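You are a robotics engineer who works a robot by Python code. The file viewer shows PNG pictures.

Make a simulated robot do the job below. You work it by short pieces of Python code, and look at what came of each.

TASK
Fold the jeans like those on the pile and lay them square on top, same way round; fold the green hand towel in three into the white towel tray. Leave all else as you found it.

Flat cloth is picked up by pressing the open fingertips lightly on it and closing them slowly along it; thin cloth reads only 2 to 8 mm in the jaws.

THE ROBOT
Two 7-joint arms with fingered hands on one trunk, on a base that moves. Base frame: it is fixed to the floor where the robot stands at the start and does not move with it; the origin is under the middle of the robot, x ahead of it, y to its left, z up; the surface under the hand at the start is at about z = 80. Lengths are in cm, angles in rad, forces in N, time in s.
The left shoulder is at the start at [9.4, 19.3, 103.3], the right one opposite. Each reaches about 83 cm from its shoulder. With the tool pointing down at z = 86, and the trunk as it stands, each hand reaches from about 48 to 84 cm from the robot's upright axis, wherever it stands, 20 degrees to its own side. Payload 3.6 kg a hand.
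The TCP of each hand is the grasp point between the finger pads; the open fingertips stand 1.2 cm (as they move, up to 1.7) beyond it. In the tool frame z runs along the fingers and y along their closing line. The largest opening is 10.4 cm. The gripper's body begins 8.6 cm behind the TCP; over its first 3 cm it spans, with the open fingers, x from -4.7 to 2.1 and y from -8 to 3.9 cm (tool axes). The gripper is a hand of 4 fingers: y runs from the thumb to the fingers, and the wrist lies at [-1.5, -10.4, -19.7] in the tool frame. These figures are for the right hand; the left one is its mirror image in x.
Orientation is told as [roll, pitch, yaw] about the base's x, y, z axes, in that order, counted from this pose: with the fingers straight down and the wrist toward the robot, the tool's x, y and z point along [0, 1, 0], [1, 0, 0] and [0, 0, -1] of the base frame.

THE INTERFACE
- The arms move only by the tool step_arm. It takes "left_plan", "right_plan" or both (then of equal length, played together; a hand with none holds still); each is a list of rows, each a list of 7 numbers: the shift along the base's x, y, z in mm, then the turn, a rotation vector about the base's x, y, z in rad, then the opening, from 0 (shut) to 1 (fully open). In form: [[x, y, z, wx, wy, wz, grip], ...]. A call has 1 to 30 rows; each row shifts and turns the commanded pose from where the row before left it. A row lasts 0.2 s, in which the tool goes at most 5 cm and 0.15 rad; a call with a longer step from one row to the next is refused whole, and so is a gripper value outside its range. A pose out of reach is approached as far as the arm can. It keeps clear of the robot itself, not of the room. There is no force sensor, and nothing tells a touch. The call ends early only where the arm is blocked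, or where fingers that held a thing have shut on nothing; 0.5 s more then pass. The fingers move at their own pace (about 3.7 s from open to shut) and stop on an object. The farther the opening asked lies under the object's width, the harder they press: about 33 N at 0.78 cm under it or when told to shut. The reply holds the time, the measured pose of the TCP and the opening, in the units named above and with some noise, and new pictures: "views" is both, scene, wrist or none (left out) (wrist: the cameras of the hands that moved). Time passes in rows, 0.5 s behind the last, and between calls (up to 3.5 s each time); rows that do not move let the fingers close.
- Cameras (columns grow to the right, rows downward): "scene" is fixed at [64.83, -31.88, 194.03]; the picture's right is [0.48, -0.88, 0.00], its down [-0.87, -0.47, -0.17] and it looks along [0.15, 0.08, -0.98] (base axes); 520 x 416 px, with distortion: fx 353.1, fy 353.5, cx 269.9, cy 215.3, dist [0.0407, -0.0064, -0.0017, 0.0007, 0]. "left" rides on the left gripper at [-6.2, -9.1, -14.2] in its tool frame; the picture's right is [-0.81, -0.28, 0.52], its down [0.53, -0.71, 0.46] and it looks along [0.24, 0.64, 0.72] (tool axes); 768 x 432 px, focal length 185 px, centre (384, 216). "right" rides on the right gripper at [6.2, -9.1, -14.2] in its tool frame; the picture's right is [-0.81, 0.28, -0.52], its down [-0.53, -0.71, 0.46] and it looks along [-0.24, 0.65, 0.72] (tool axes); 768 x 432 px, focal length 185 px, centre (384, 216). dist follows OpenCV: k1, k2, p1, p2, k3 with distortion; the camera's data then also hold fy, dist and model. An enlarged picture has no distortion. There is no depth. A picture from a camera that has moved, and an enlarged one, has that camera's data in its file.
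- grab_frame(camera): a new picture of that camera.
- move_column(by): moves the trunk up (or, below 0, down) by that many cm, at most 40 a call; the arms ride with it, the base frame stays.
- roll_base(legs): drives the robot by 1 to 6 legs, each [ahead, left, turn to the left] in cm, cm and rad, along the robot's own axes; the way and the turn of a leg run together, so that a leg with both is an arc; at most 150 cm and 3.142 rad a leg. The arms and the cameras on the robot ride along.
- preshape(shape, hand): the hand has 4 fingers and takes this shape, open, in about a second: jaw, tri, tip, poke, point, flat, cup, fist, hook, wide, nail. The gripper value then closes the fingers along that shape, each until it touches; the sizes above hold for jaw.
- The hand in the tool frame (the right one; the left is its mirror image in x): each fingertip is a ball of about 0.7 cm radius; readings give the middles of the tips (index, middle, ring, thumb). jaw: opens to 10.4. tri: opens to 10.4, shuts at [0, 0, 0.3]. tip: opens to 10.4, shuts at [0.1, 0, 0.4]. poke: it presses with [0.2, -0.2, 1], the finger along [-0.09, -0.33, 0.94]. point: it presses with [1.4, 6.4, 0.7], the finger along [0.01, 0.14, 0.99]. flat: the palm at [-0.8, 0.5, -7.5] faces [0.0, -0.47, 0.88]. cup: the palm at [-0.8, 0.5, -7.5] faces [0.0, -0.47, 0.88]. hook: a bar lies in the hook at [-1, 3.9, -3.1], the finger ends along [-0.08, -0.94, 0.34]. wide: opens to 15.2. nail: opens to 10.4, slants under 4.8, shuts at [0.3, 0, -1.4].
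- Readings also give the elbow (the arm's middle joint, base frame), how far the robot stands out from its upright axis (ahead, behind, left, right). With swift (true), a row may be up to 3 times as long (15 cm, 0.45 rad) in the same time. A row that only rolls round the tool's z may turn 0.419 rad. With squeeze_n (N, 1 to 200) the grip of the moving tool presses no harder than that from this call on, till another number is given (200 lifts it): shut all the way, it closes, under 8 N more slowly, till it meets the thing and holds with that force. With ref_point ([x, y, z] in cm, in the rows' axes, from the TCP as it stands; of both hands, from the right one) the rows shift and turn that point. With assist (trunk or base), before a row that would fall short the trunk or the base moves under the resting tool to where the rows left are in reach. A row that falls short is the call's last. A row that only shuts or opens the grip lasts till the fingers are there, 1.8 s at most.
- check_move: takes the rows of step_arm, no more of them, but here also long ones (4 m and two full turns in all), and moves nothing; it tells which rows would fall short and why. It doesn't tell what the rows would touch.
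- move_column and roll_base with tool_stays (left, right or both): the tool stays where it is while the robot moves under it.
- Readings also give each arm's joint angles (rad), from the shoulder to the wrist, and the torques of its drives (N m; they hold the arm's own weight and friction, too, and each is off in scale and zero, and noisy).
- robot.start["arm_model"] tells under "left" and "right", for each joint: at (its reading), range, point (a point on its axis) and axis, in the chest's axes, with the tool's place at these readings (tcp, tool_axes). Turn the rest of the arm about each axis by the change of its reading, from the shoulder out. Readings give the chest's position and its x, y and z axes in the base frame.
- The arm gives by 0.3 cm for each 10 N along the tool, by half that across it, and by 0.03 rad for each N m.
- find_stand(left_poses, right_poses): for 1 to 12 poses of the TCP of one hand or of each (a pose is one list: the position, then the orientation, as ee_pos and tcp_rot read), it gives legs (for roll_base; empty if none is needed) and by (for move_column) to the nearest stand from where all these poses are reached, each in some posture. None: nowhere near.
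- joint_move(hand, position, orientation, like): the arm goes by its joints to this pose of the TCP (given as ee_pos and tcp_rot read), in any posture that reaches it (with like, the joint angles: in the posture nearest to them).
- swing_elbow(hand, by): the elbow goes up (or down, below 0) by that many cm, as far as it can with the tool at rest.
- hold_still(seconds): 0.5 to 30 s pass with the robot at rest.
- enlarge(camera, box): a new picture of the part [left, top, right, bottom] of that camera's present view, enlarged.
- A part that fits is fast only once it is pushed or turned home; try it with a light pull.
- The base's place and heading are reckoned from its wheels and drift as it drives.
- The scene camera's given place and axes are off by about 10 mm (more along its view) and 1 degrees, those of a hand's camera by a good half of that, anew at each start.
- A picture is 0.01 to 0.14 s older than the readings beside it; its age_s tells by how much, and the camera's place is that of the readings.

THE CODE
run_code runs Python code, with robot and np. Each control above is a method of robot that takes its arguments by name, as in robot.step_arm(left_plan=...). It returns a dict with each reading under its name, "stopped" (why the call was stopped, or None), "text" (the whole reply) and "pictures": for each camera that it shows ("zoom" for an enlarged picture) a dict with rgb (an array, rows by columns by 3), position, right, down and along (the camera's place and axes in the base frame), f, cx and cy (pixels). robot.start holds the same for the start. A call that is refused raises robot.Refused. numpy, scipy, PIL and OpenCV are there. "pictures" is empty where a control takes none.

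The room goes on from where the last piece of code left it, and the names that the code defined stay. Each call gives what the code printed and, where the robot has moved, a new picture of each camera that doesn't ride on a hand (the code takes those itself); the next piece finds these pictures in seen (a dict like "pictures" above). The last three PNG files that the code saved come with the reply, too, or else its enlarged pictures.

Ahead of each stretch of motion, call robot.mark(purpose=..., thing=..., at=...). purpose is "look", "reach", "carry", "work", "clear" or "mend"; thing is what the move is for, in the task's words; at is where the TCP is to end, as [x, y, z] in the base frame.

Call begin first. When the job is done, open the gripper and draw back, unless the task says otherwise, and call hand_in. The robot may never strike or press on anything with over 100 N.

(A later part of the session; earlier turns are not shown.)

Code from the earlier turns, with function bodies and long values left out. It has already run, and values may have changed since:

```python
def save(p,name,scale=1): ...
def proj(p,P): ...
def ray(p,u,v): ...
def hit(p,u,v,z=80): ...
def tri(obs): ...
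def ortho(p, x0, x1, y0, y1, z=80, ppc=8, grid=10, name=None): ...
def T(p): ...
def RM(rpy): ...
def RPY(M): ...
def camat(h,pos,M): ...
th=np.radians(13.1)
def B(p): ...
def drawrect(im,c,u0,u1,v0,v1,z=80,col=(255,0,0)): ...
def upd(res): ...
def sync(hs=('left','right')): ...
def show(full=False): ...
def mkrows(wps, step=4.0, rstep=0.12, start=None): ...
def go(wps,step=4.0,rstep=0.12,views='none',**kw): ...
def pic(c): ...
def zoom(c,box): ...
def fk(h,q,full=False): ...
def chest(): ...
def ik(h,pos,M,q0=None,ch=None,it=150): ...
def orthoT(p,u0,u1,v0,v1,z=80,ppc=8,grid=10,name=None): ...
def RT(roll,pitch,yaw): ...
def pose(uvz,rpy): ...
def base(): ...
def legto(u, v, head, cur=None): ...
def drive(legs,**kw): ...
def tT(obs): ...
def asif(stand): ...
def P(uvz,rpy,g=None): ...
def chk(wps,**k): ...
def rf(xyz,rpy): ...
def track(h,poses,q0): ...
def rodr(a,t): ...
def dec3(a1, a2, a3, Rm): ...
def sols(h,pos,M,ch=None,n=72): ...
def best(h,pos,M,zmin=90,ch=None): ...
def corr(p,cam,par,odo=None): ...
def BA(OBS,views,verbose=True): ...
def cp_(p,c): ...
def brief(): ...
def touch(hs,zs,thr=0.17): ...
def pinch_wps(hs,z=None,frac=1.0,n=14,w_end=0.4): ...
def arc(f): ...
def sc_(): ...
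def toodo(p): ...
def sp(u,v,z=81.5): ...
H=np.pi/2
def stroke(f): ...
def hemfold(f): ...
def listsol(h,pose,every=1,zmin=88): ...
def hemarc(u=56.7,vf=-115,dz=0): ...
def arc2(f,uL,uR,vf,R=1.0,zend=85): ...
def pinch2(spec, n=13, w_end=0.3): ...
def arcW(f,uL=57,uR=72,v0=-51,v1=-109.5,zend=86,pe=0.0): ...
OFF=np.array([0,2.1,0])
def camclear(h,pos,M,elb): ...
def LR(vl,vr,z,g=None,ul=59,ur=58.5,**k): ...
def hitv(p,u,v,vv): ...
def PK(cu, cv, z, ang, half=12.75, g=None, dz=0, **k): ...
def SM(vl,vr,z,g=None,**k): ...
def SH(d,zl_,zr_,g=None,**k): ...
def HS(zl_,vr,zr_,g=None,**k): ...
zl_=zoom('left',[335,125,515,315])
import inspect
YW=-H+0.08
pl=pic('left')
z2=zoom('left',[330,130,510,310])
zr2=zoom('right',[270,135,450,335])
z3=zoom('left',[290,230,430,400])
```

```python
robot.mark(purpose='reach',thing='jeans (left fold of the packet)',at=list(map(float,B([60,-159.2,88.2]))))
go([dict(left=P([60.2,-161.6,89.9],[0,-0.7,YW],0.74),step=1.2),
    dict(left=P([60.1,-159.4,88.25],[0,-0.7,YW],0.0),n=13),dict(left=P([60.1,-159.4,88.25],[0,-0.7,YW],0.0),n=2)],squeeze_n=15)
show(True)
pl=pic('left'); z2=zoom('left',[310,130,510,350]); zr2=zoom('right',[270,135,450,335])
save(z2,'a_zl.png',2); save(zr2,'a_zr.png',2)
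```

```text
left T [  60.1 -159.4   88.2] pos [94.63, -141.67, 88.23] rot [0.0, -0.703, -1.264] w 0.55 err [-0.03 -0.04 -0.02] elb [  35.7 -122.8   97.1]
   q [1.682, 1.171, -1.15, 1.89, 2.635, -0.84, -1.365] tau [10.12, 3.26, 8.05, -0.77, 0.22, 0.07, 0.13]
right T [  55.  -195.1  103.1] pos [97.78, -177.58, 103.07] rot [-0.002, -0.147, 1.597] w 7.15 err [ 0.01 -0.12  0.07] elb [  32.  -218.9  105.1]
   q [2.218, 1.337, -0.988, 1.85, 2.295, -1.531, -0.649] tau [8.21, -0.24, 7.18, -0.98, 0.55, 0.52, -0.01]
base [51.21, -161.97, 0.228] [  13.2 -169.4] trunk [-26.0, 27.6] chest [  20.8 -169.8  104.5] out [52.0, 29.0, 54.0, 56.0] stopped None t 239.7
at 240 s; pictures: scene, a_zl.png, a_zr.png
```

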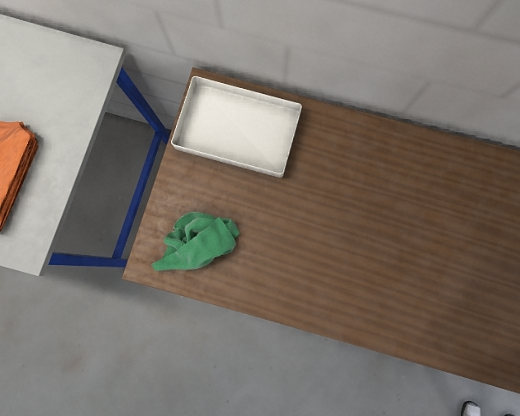

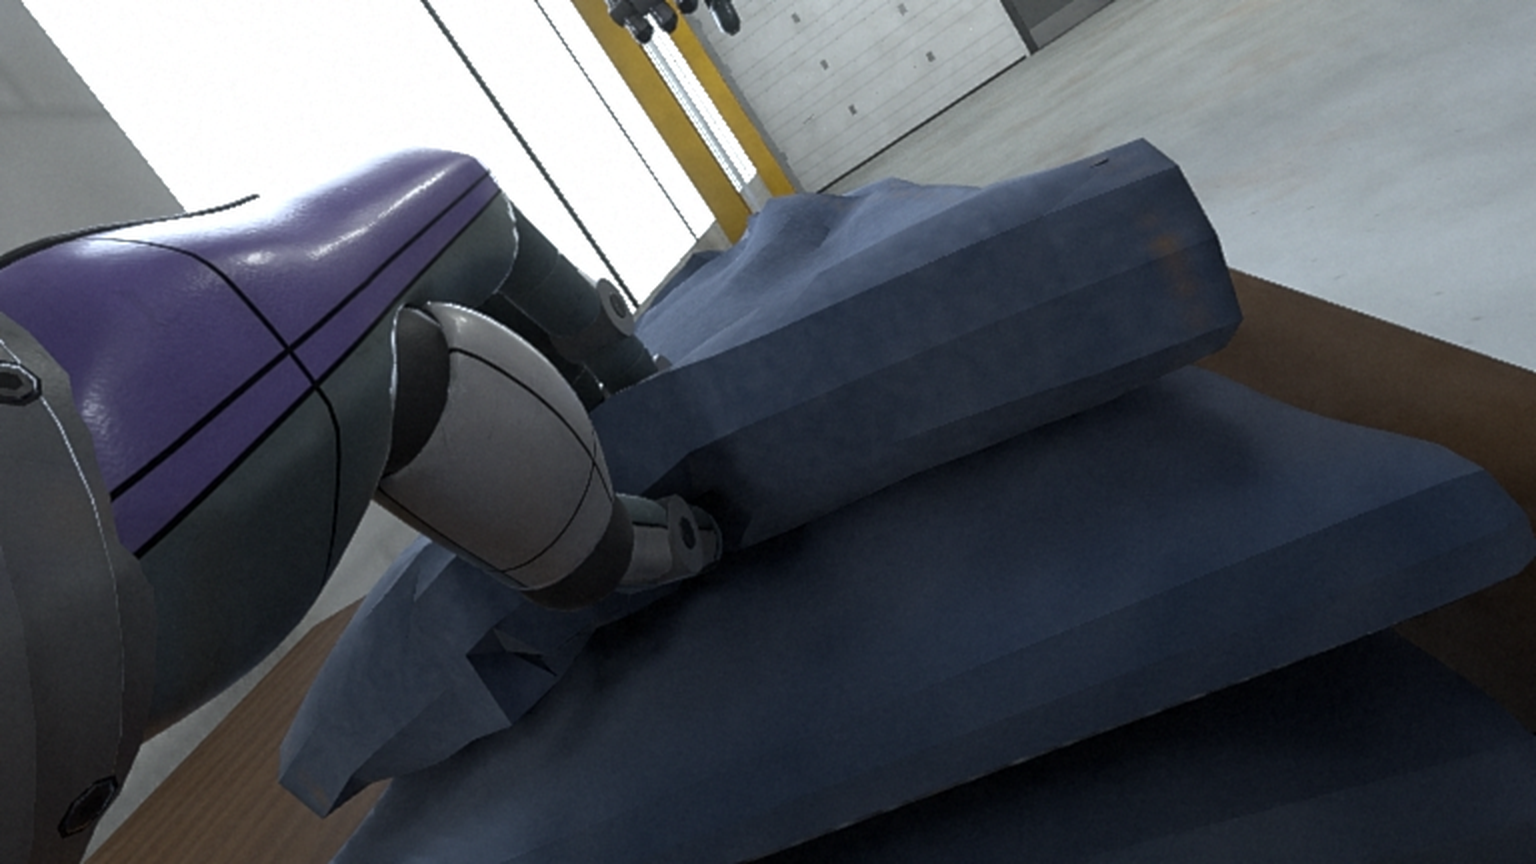

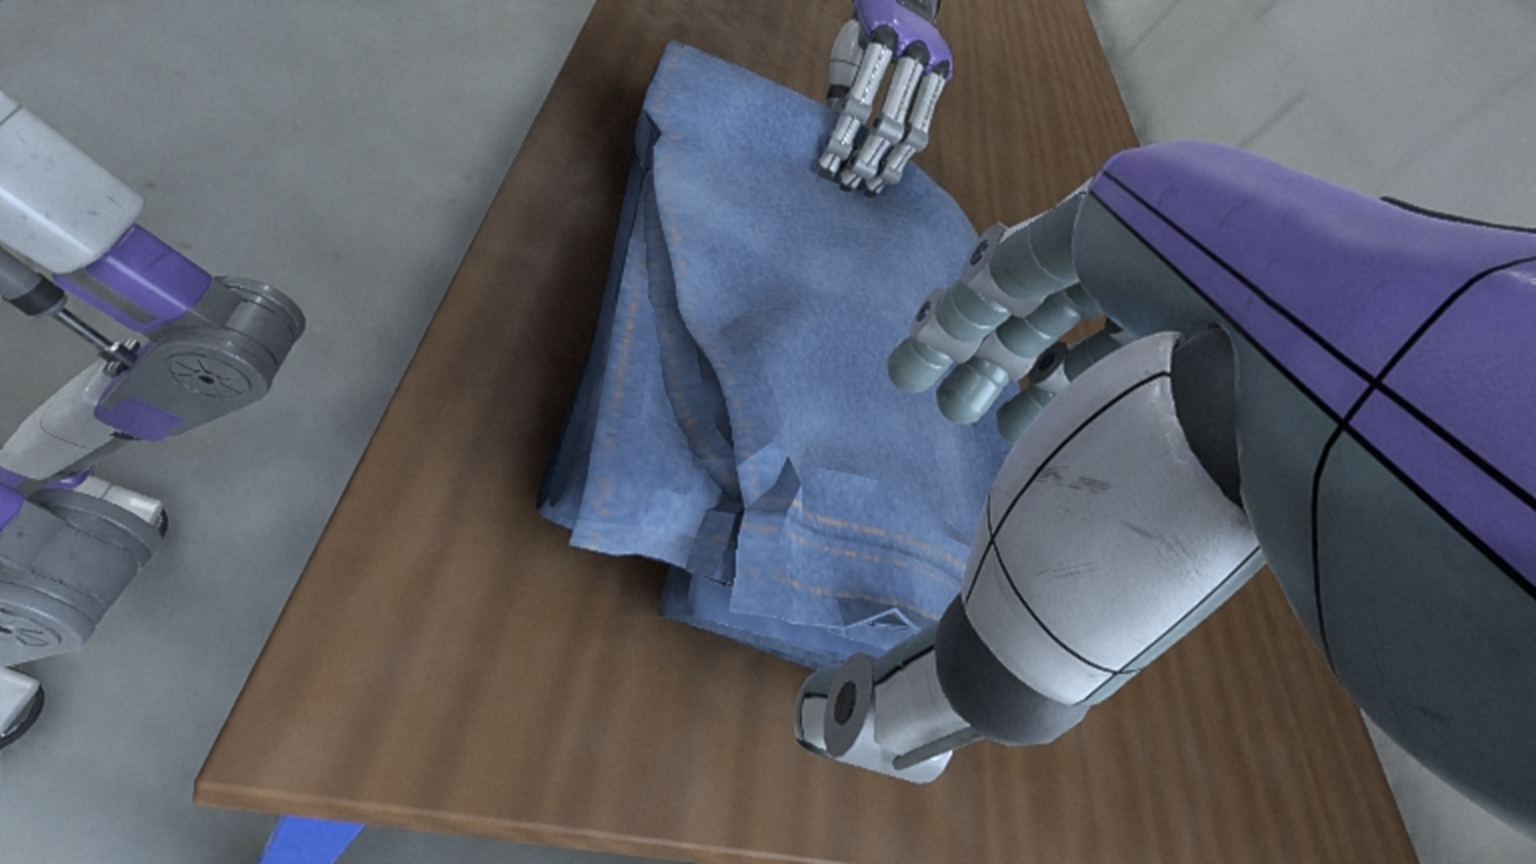

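```python
robot.mark(purpose='carry',thing='jeans',at=list(map(float,B([60,-156.2,88.5]))))
go([dict(left=P([60.0,-156.2,88.55],[0,-0.7,YW],0.0),step=0.5)],squeeze_n=30)
brief()
pl=pic('left'); z2=zoom('left',[310,130,510,350]); zr2=zoom('right',[270,135,450,335])
save(z2,'a_zl.png',2); save(zr2,'a_zr.png',2)
orthoT(zr2,42,82,-200,-145,z=87,ppc=18,grid=5,name='b_o2.png')
```

```text
l z 88.54 cmd 88.55 w 0.00 tau [10.   5.   8.4 -2.   0.2  0.   0.2] tips z [0.56 0.66 0.1  0.43] | r z 103.07 cmd 103.00 w 7.15 tau [ 8.  -0.2  7.2 -1.2  0.5  0.6  0. ] tips z [0.39 0.46 0.07 0.34]
at 242 s; pictures: scene, a_zl.png, a_zr.png, b_o2.png
```

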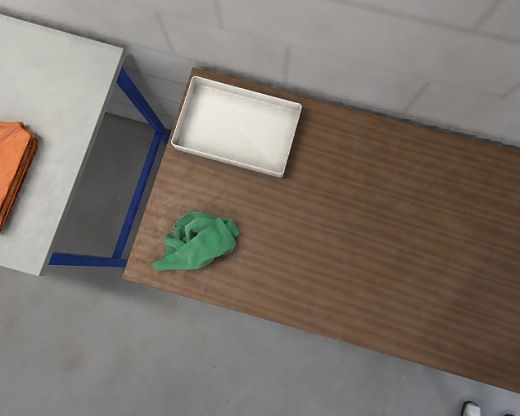

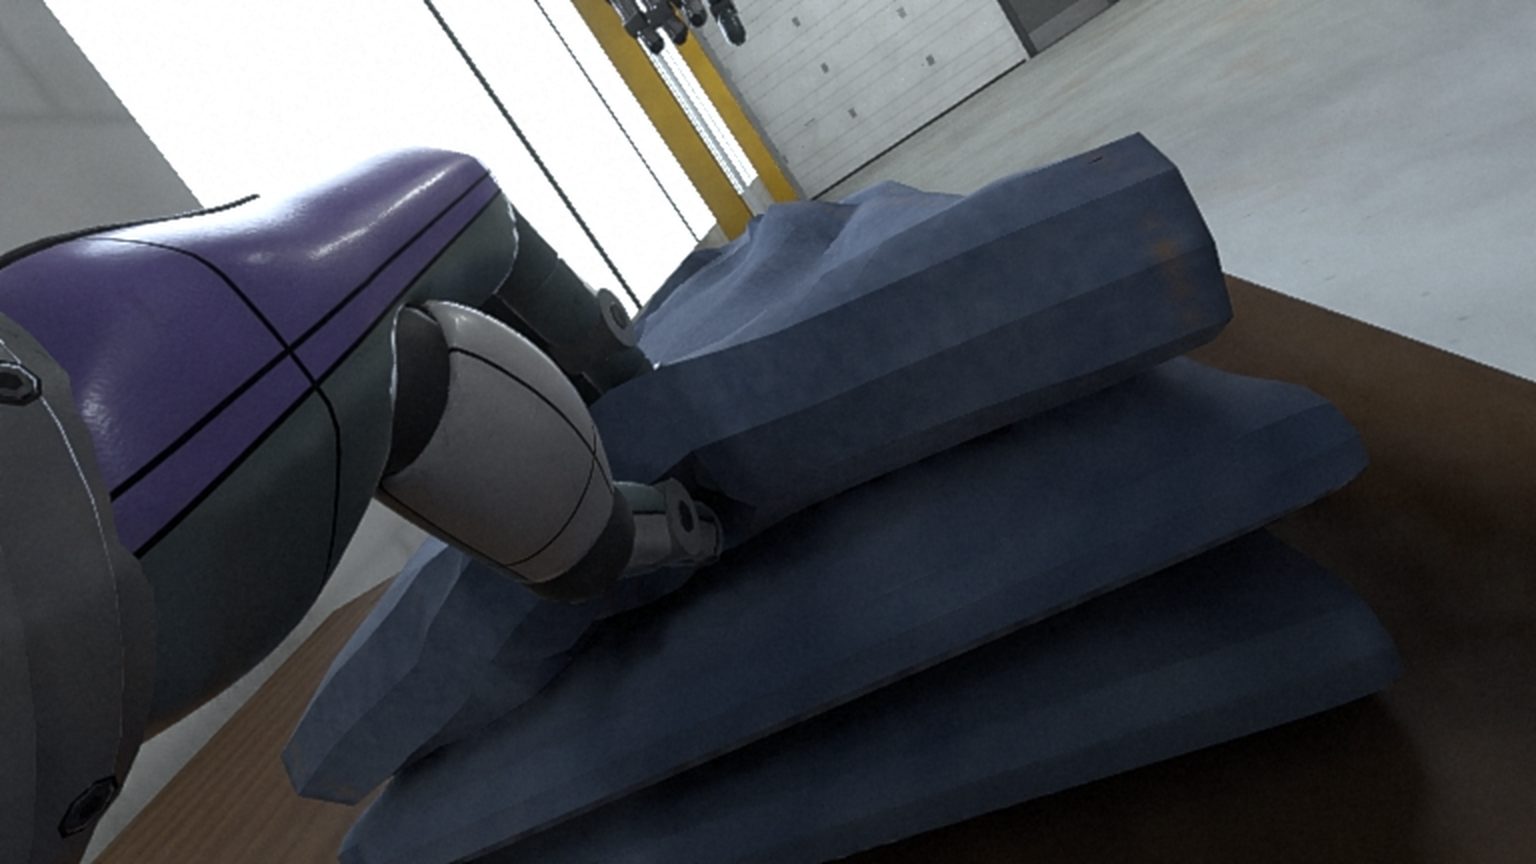

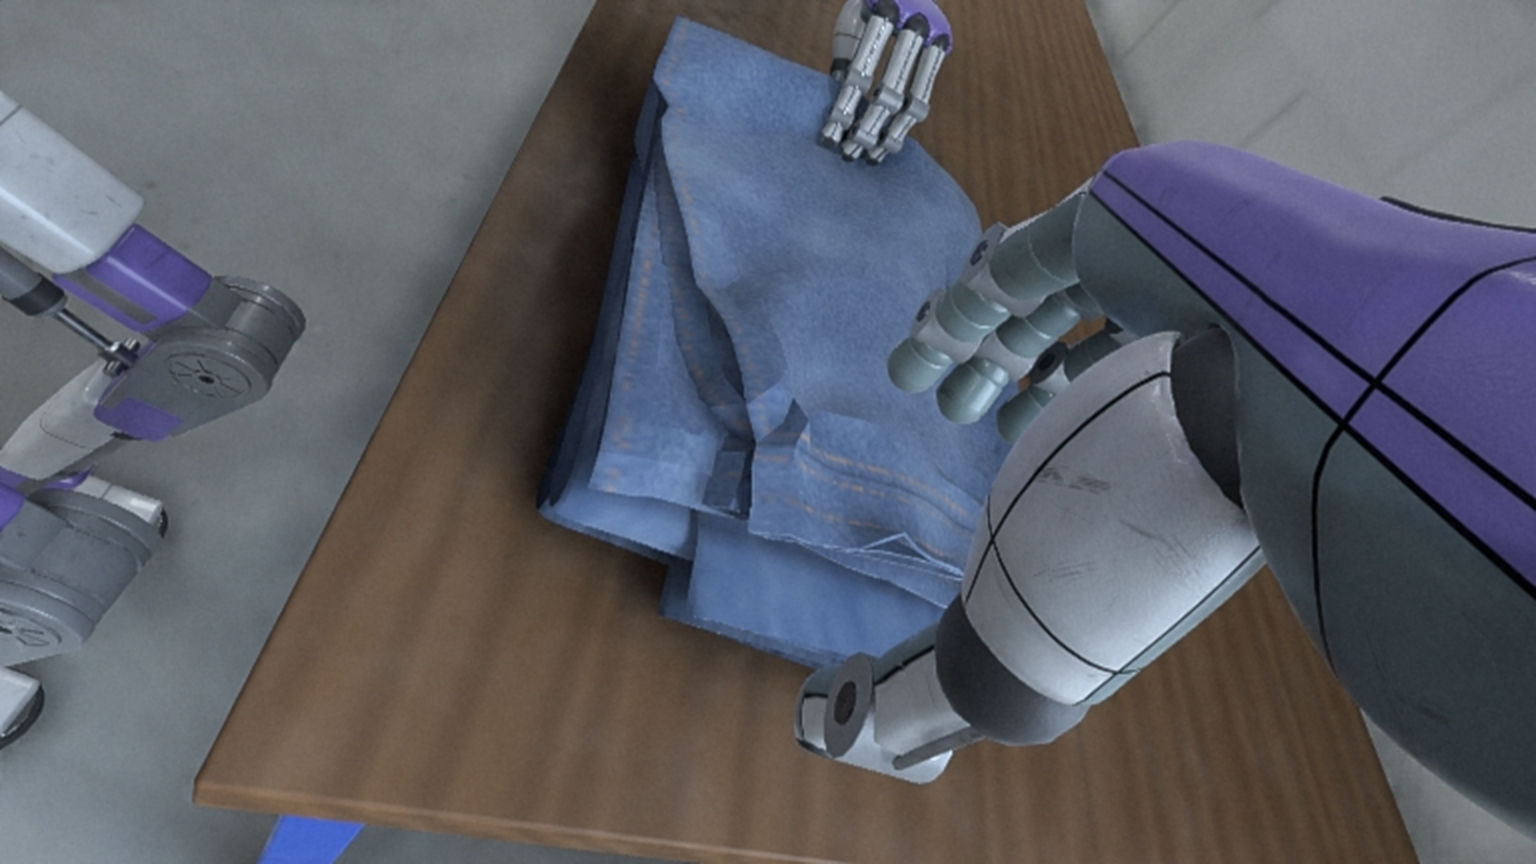

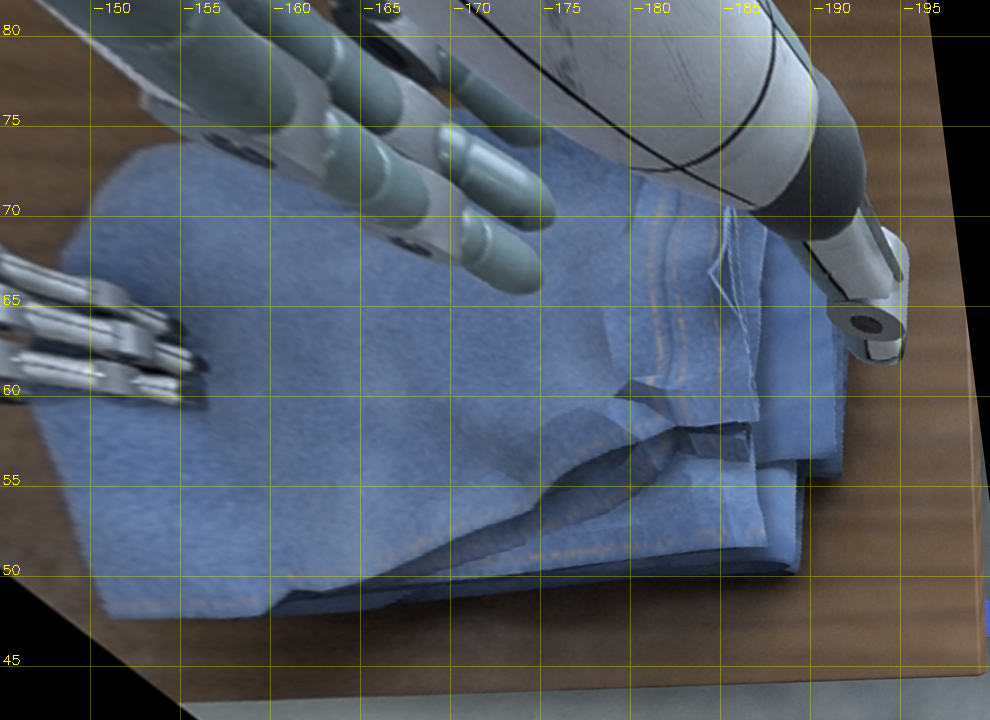

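```python
robot.mark(purpose='clear',thing='jeans',at=list(map(float,B([55,-143,103]))))
go([dict(left=P([60.1,-158.6,89.6],[0,-0.7,YW],0.55),n=9),
    dict(left=P([59.7,-152.0,90.3],[0,-0.68,YW],0.7),step=1.6),
    dict(left=P([55,-143,103],[0,-0.15,-H+0.2],0.7))],squeeze_n=200)
brief()
pl=pic('left'); z2=zoom('left',[335,125,515,315]); zr2=zoom('right',[270,135,450,335])
save(z2,'a_zl.png',2); save(zr2,'a_zr.png',2)
orthoT(zr2,42,82,-200,-145,z=87,ppc=18,grid=5,name='b_o2.png')
```

```text
l z 102.96 cmd 103.00 w 7.36 tau [ 8.2 -0.7  7.6 -2.4  0.6  0.9  0.1] tips z [0.37 0.36 0.05 0.32] | r z 103.08 cmd 103.00 w 7.15 tau [ 8.2 -0.1  7.3 -1.2  0.6  0.5  0. ] tips z [0.39 0.46 0.07 0.34]
at 246 s; pictures: scene, a_zl.png, a_zr.png, b_o2.png
```

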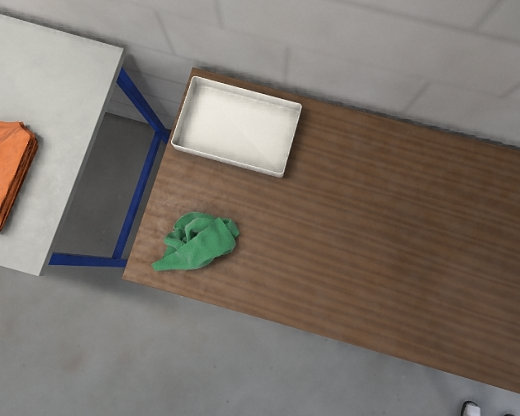

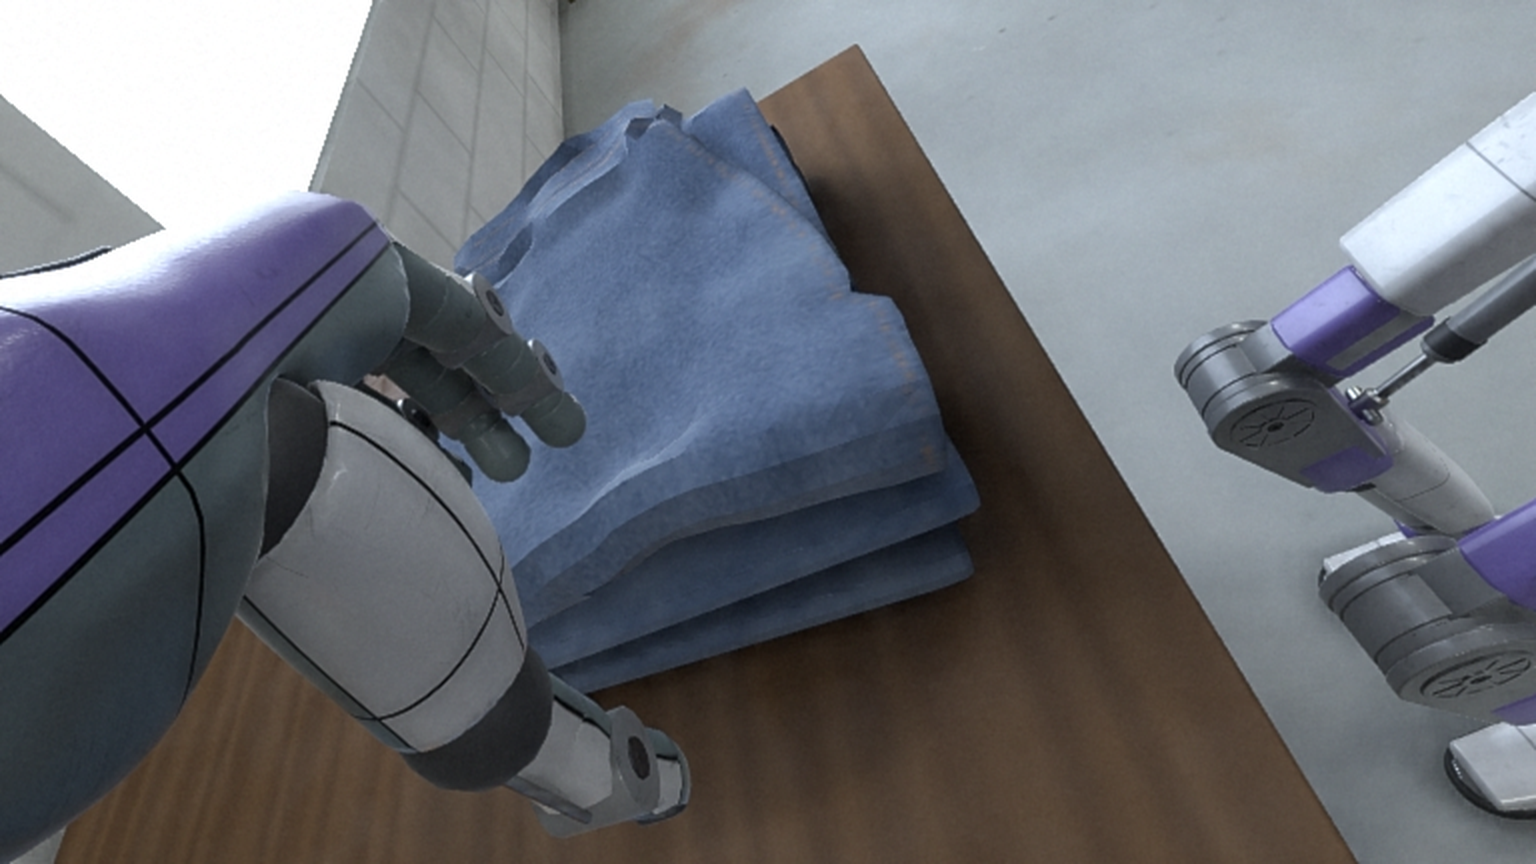

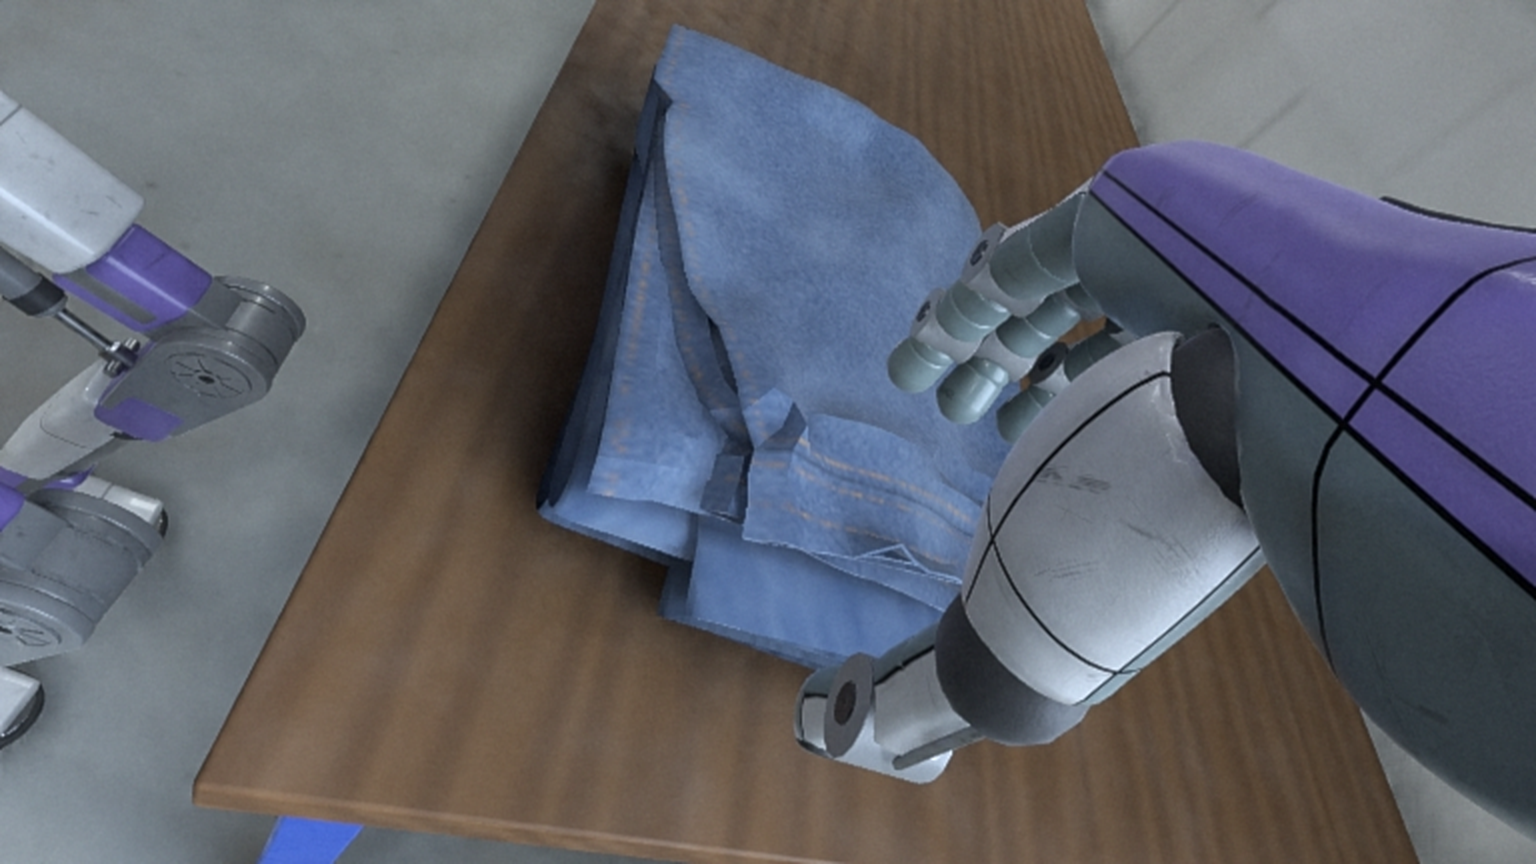

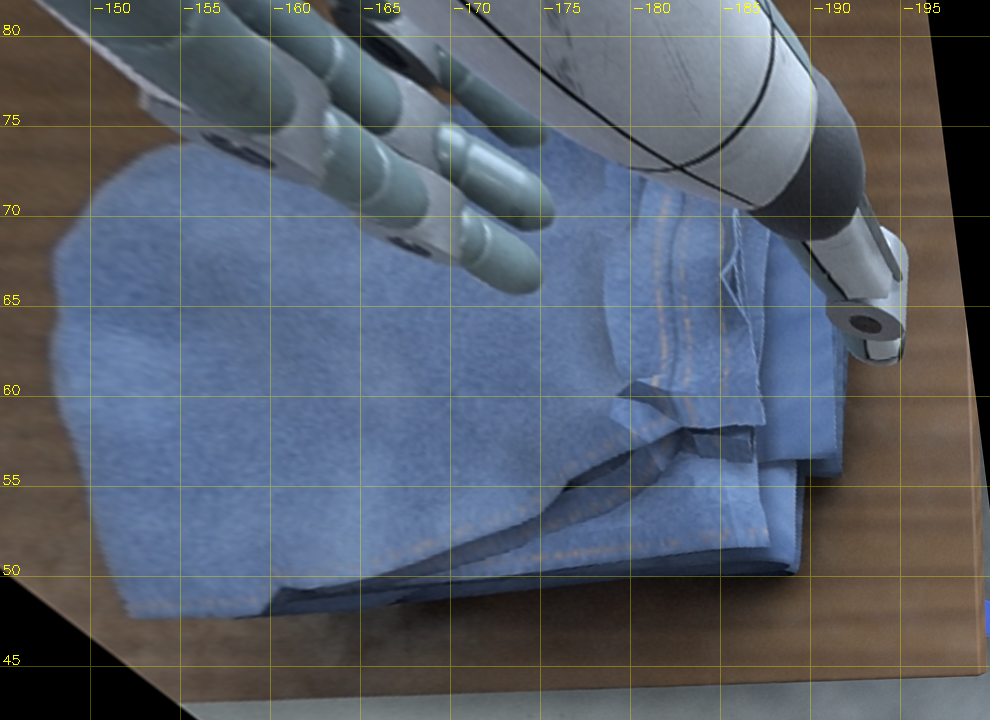

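```python
zs=zoom('scene',[140,195,250,283]); save(zs,'t_z.png',2)
print(zs['rgb'].shape)
zc=cp_(zs,'scene')
orthoT(zc,42,76,-42,-4,z=82,ppc=26,grid=5,name='t_o.png')
print('scene cam',T(zc['position']))
```

```text
(417, 520, 3)
scene cam [ 55.6 -46.  194.8]
at 246 s; pictures: t_z.png, t_o.png
```

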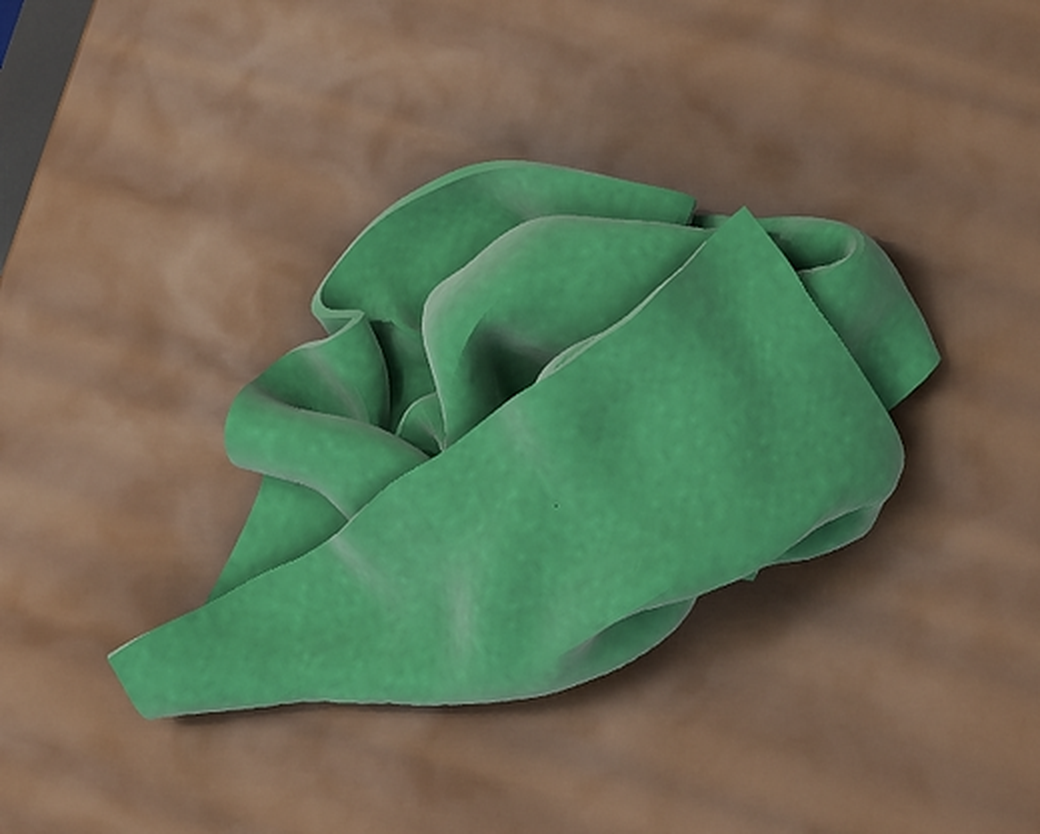

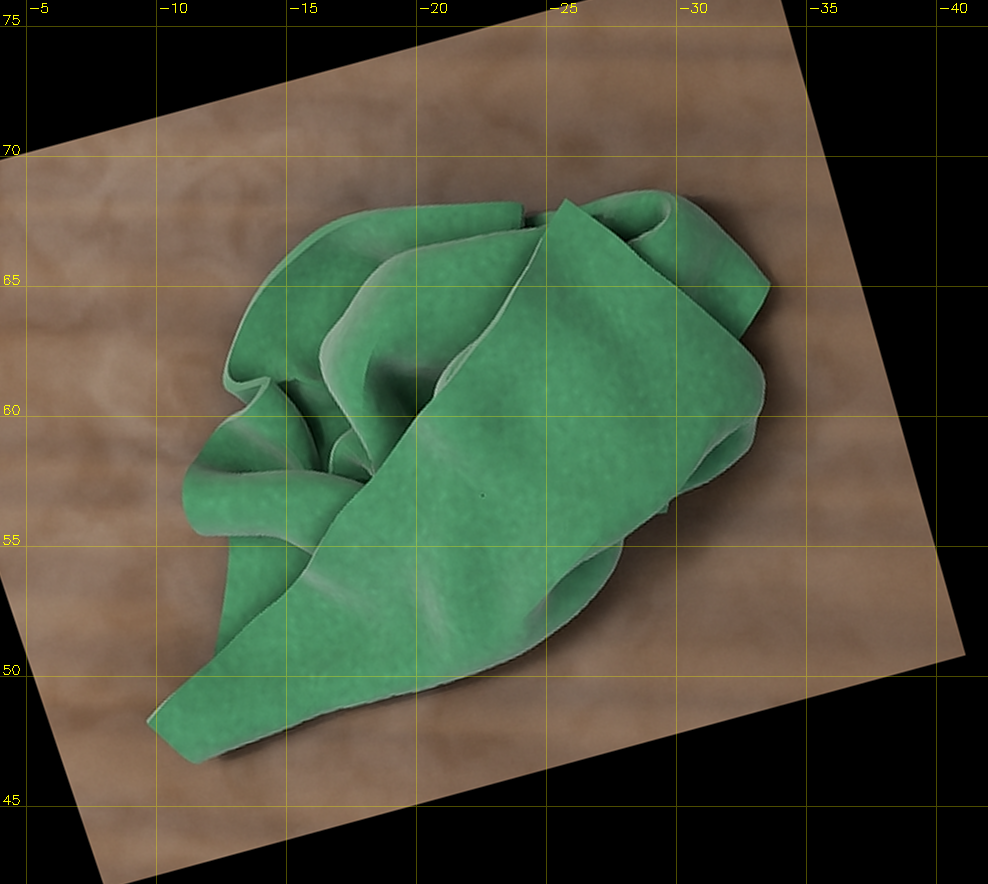

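```python
lg=legto(6.5,-22.5,th);print(lg)
robot.mark(purpose='reach',thing='green hand towel',at=list(map(float,B([48,-48,103]))))
res=drive([lg]);show(True)
pl=pic('left');pr=pic('right');ps=pic('scene')
save(pl,'a_l.png',2);save(pr,'a_r.png',2)
```

```text
[-6.713455368862645, 146.85956880588785, 0.0006381320112571476]
left T [ 47.3   2.3 102.9] pos [45.6, 12.94, 102.94] rot [0.002, -0.15, -1.134] w 7.36 err [0. 0. 0.] elb [ 23.8  24.5 104.7]
   q [2.168, 1.354, -0.937, 1.82, 2.299, -1.564, -0.688] tau [8.61, -0.09, 7.21, -2.11, 0.62, 0.87, 0.08]
right T [ 47.7 -49.9 103.1] pos [57.75, -37.78, 103.1] rot [-0.004, -0.147, 1.604] w 7.15 err [0. 0. 0.] elb [ 24.9 -73.8 105.1]
   q [2.218, 1.337, -0.988, 1.85, 2.295, -1.531, -0.649] tau [8.39, 0.12, 7.28, -1.24, 0.56, 0.55, 0.07]
base [11.29, -23.15, 0.233] [  5.7 -25.1] trunk [-26.1, 27.5] chest [ 13.4 -24.8 104.5] out [47.0, 29.0, 56.0, 56.0] stopped None t 259.1
at 259 s; pictures: scene, a_l.png, a_r.png
```

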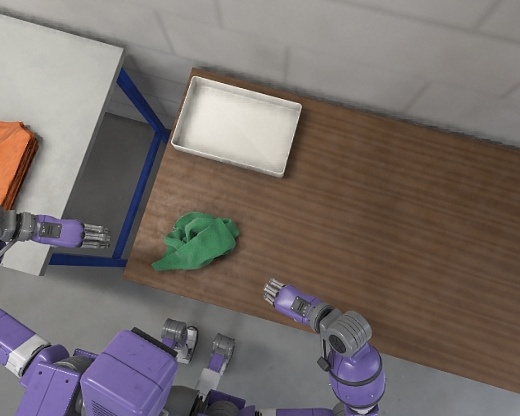

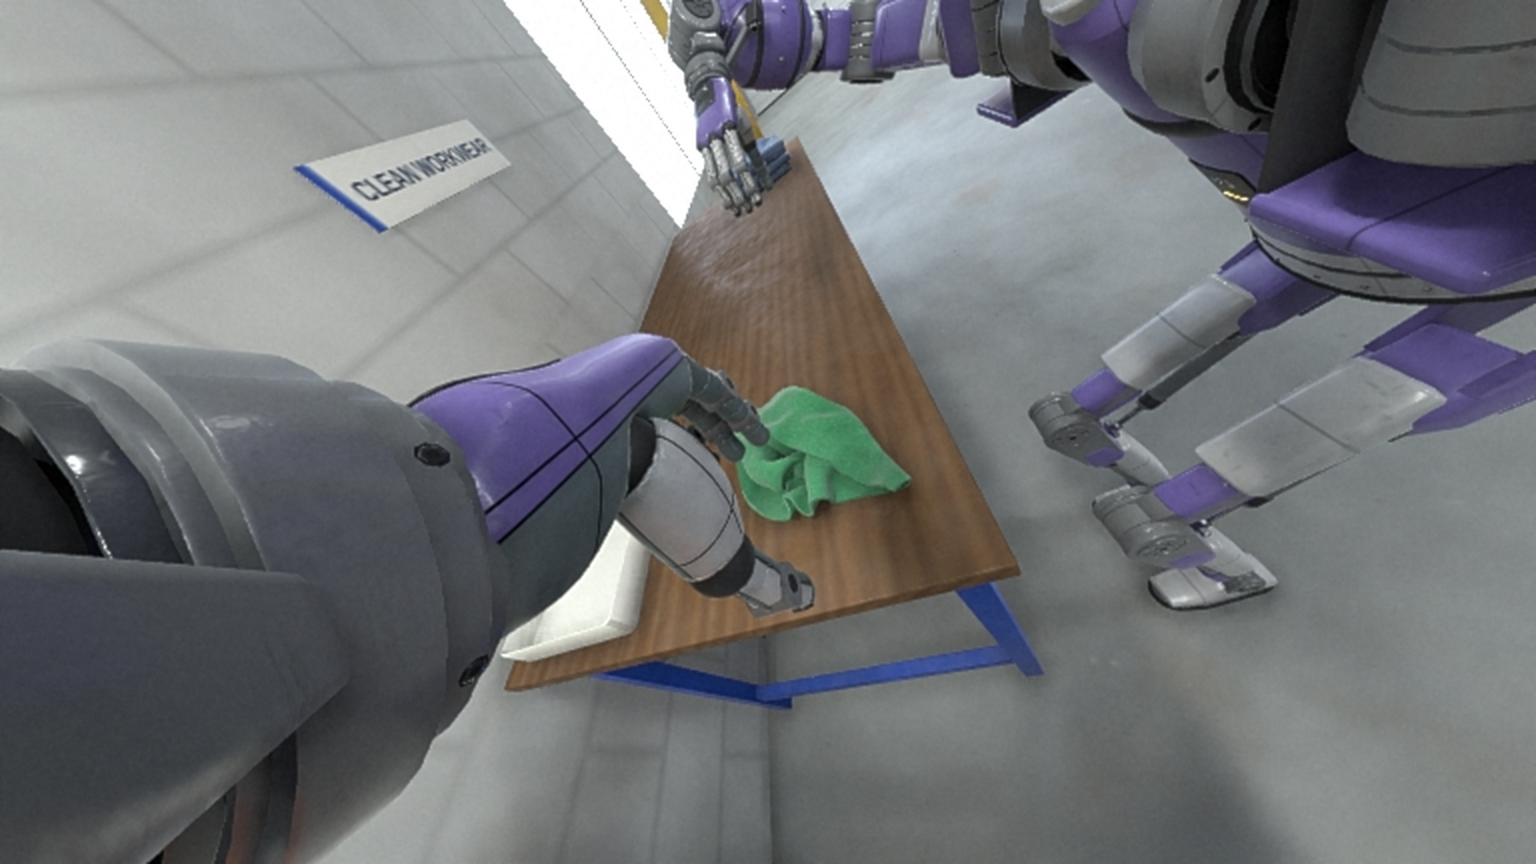

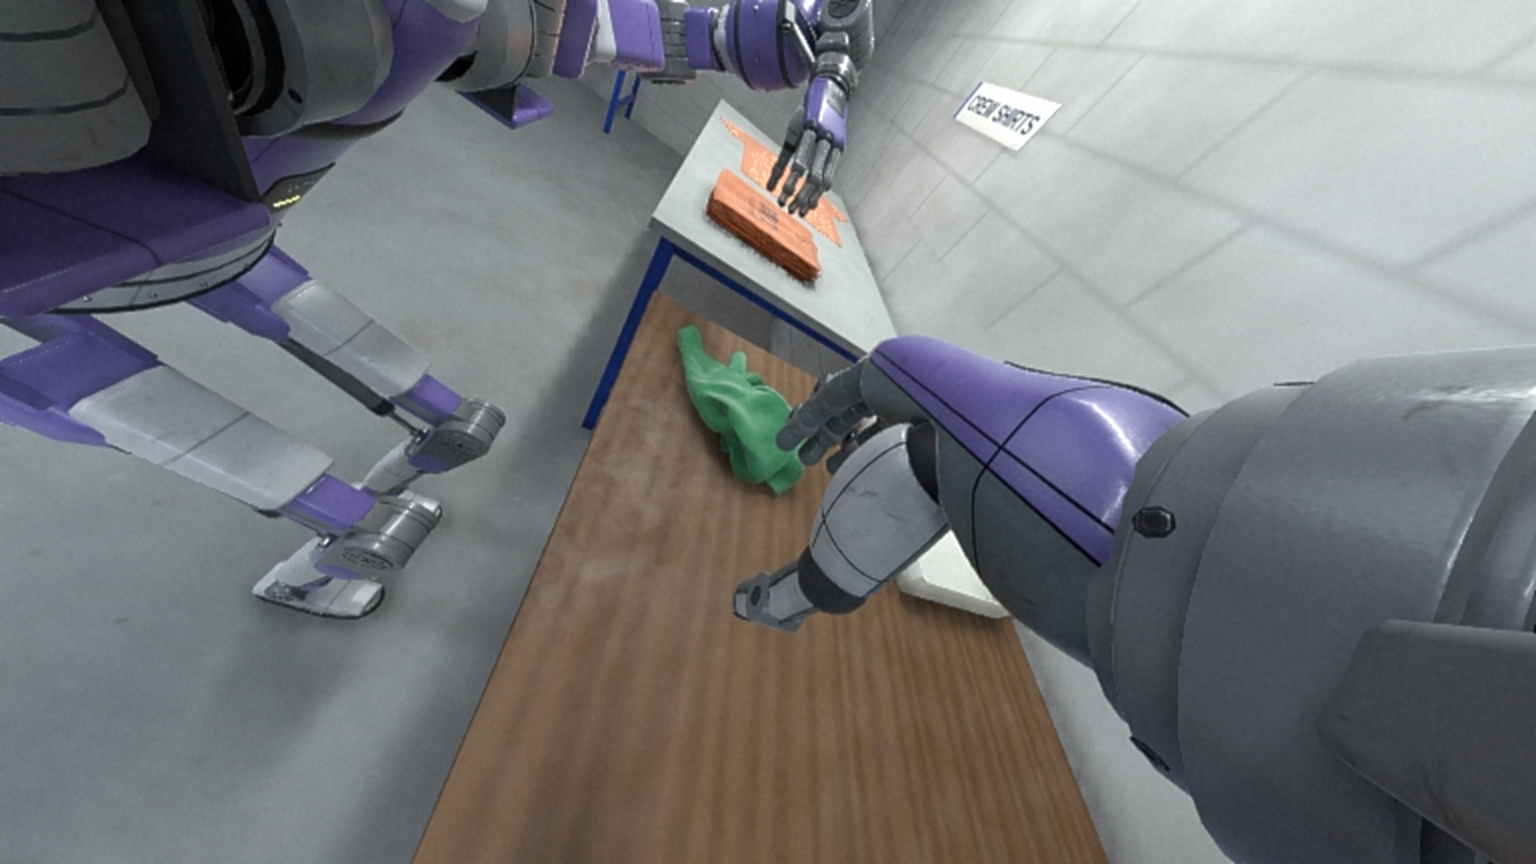

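```python
tl=zoom('left',[335,187,475,266]); tr=zoom('right',[300,155,450,250])
save(tl,'a_zl.png',2); save(tr,'a_zr.png',2)
tl2=zoom('left',[410,222,470,256]); save(tl2,'a_zl2.png',2)
print(tl['rgb'].shape,tr['rgb'].shape,OFF)
```

```text
(432, 768, 3) (432, 768, 3) [0.  2.1 0. ]
at 259 s; pictures: a_zl.png, a_zr.png, a_zl2.png
```

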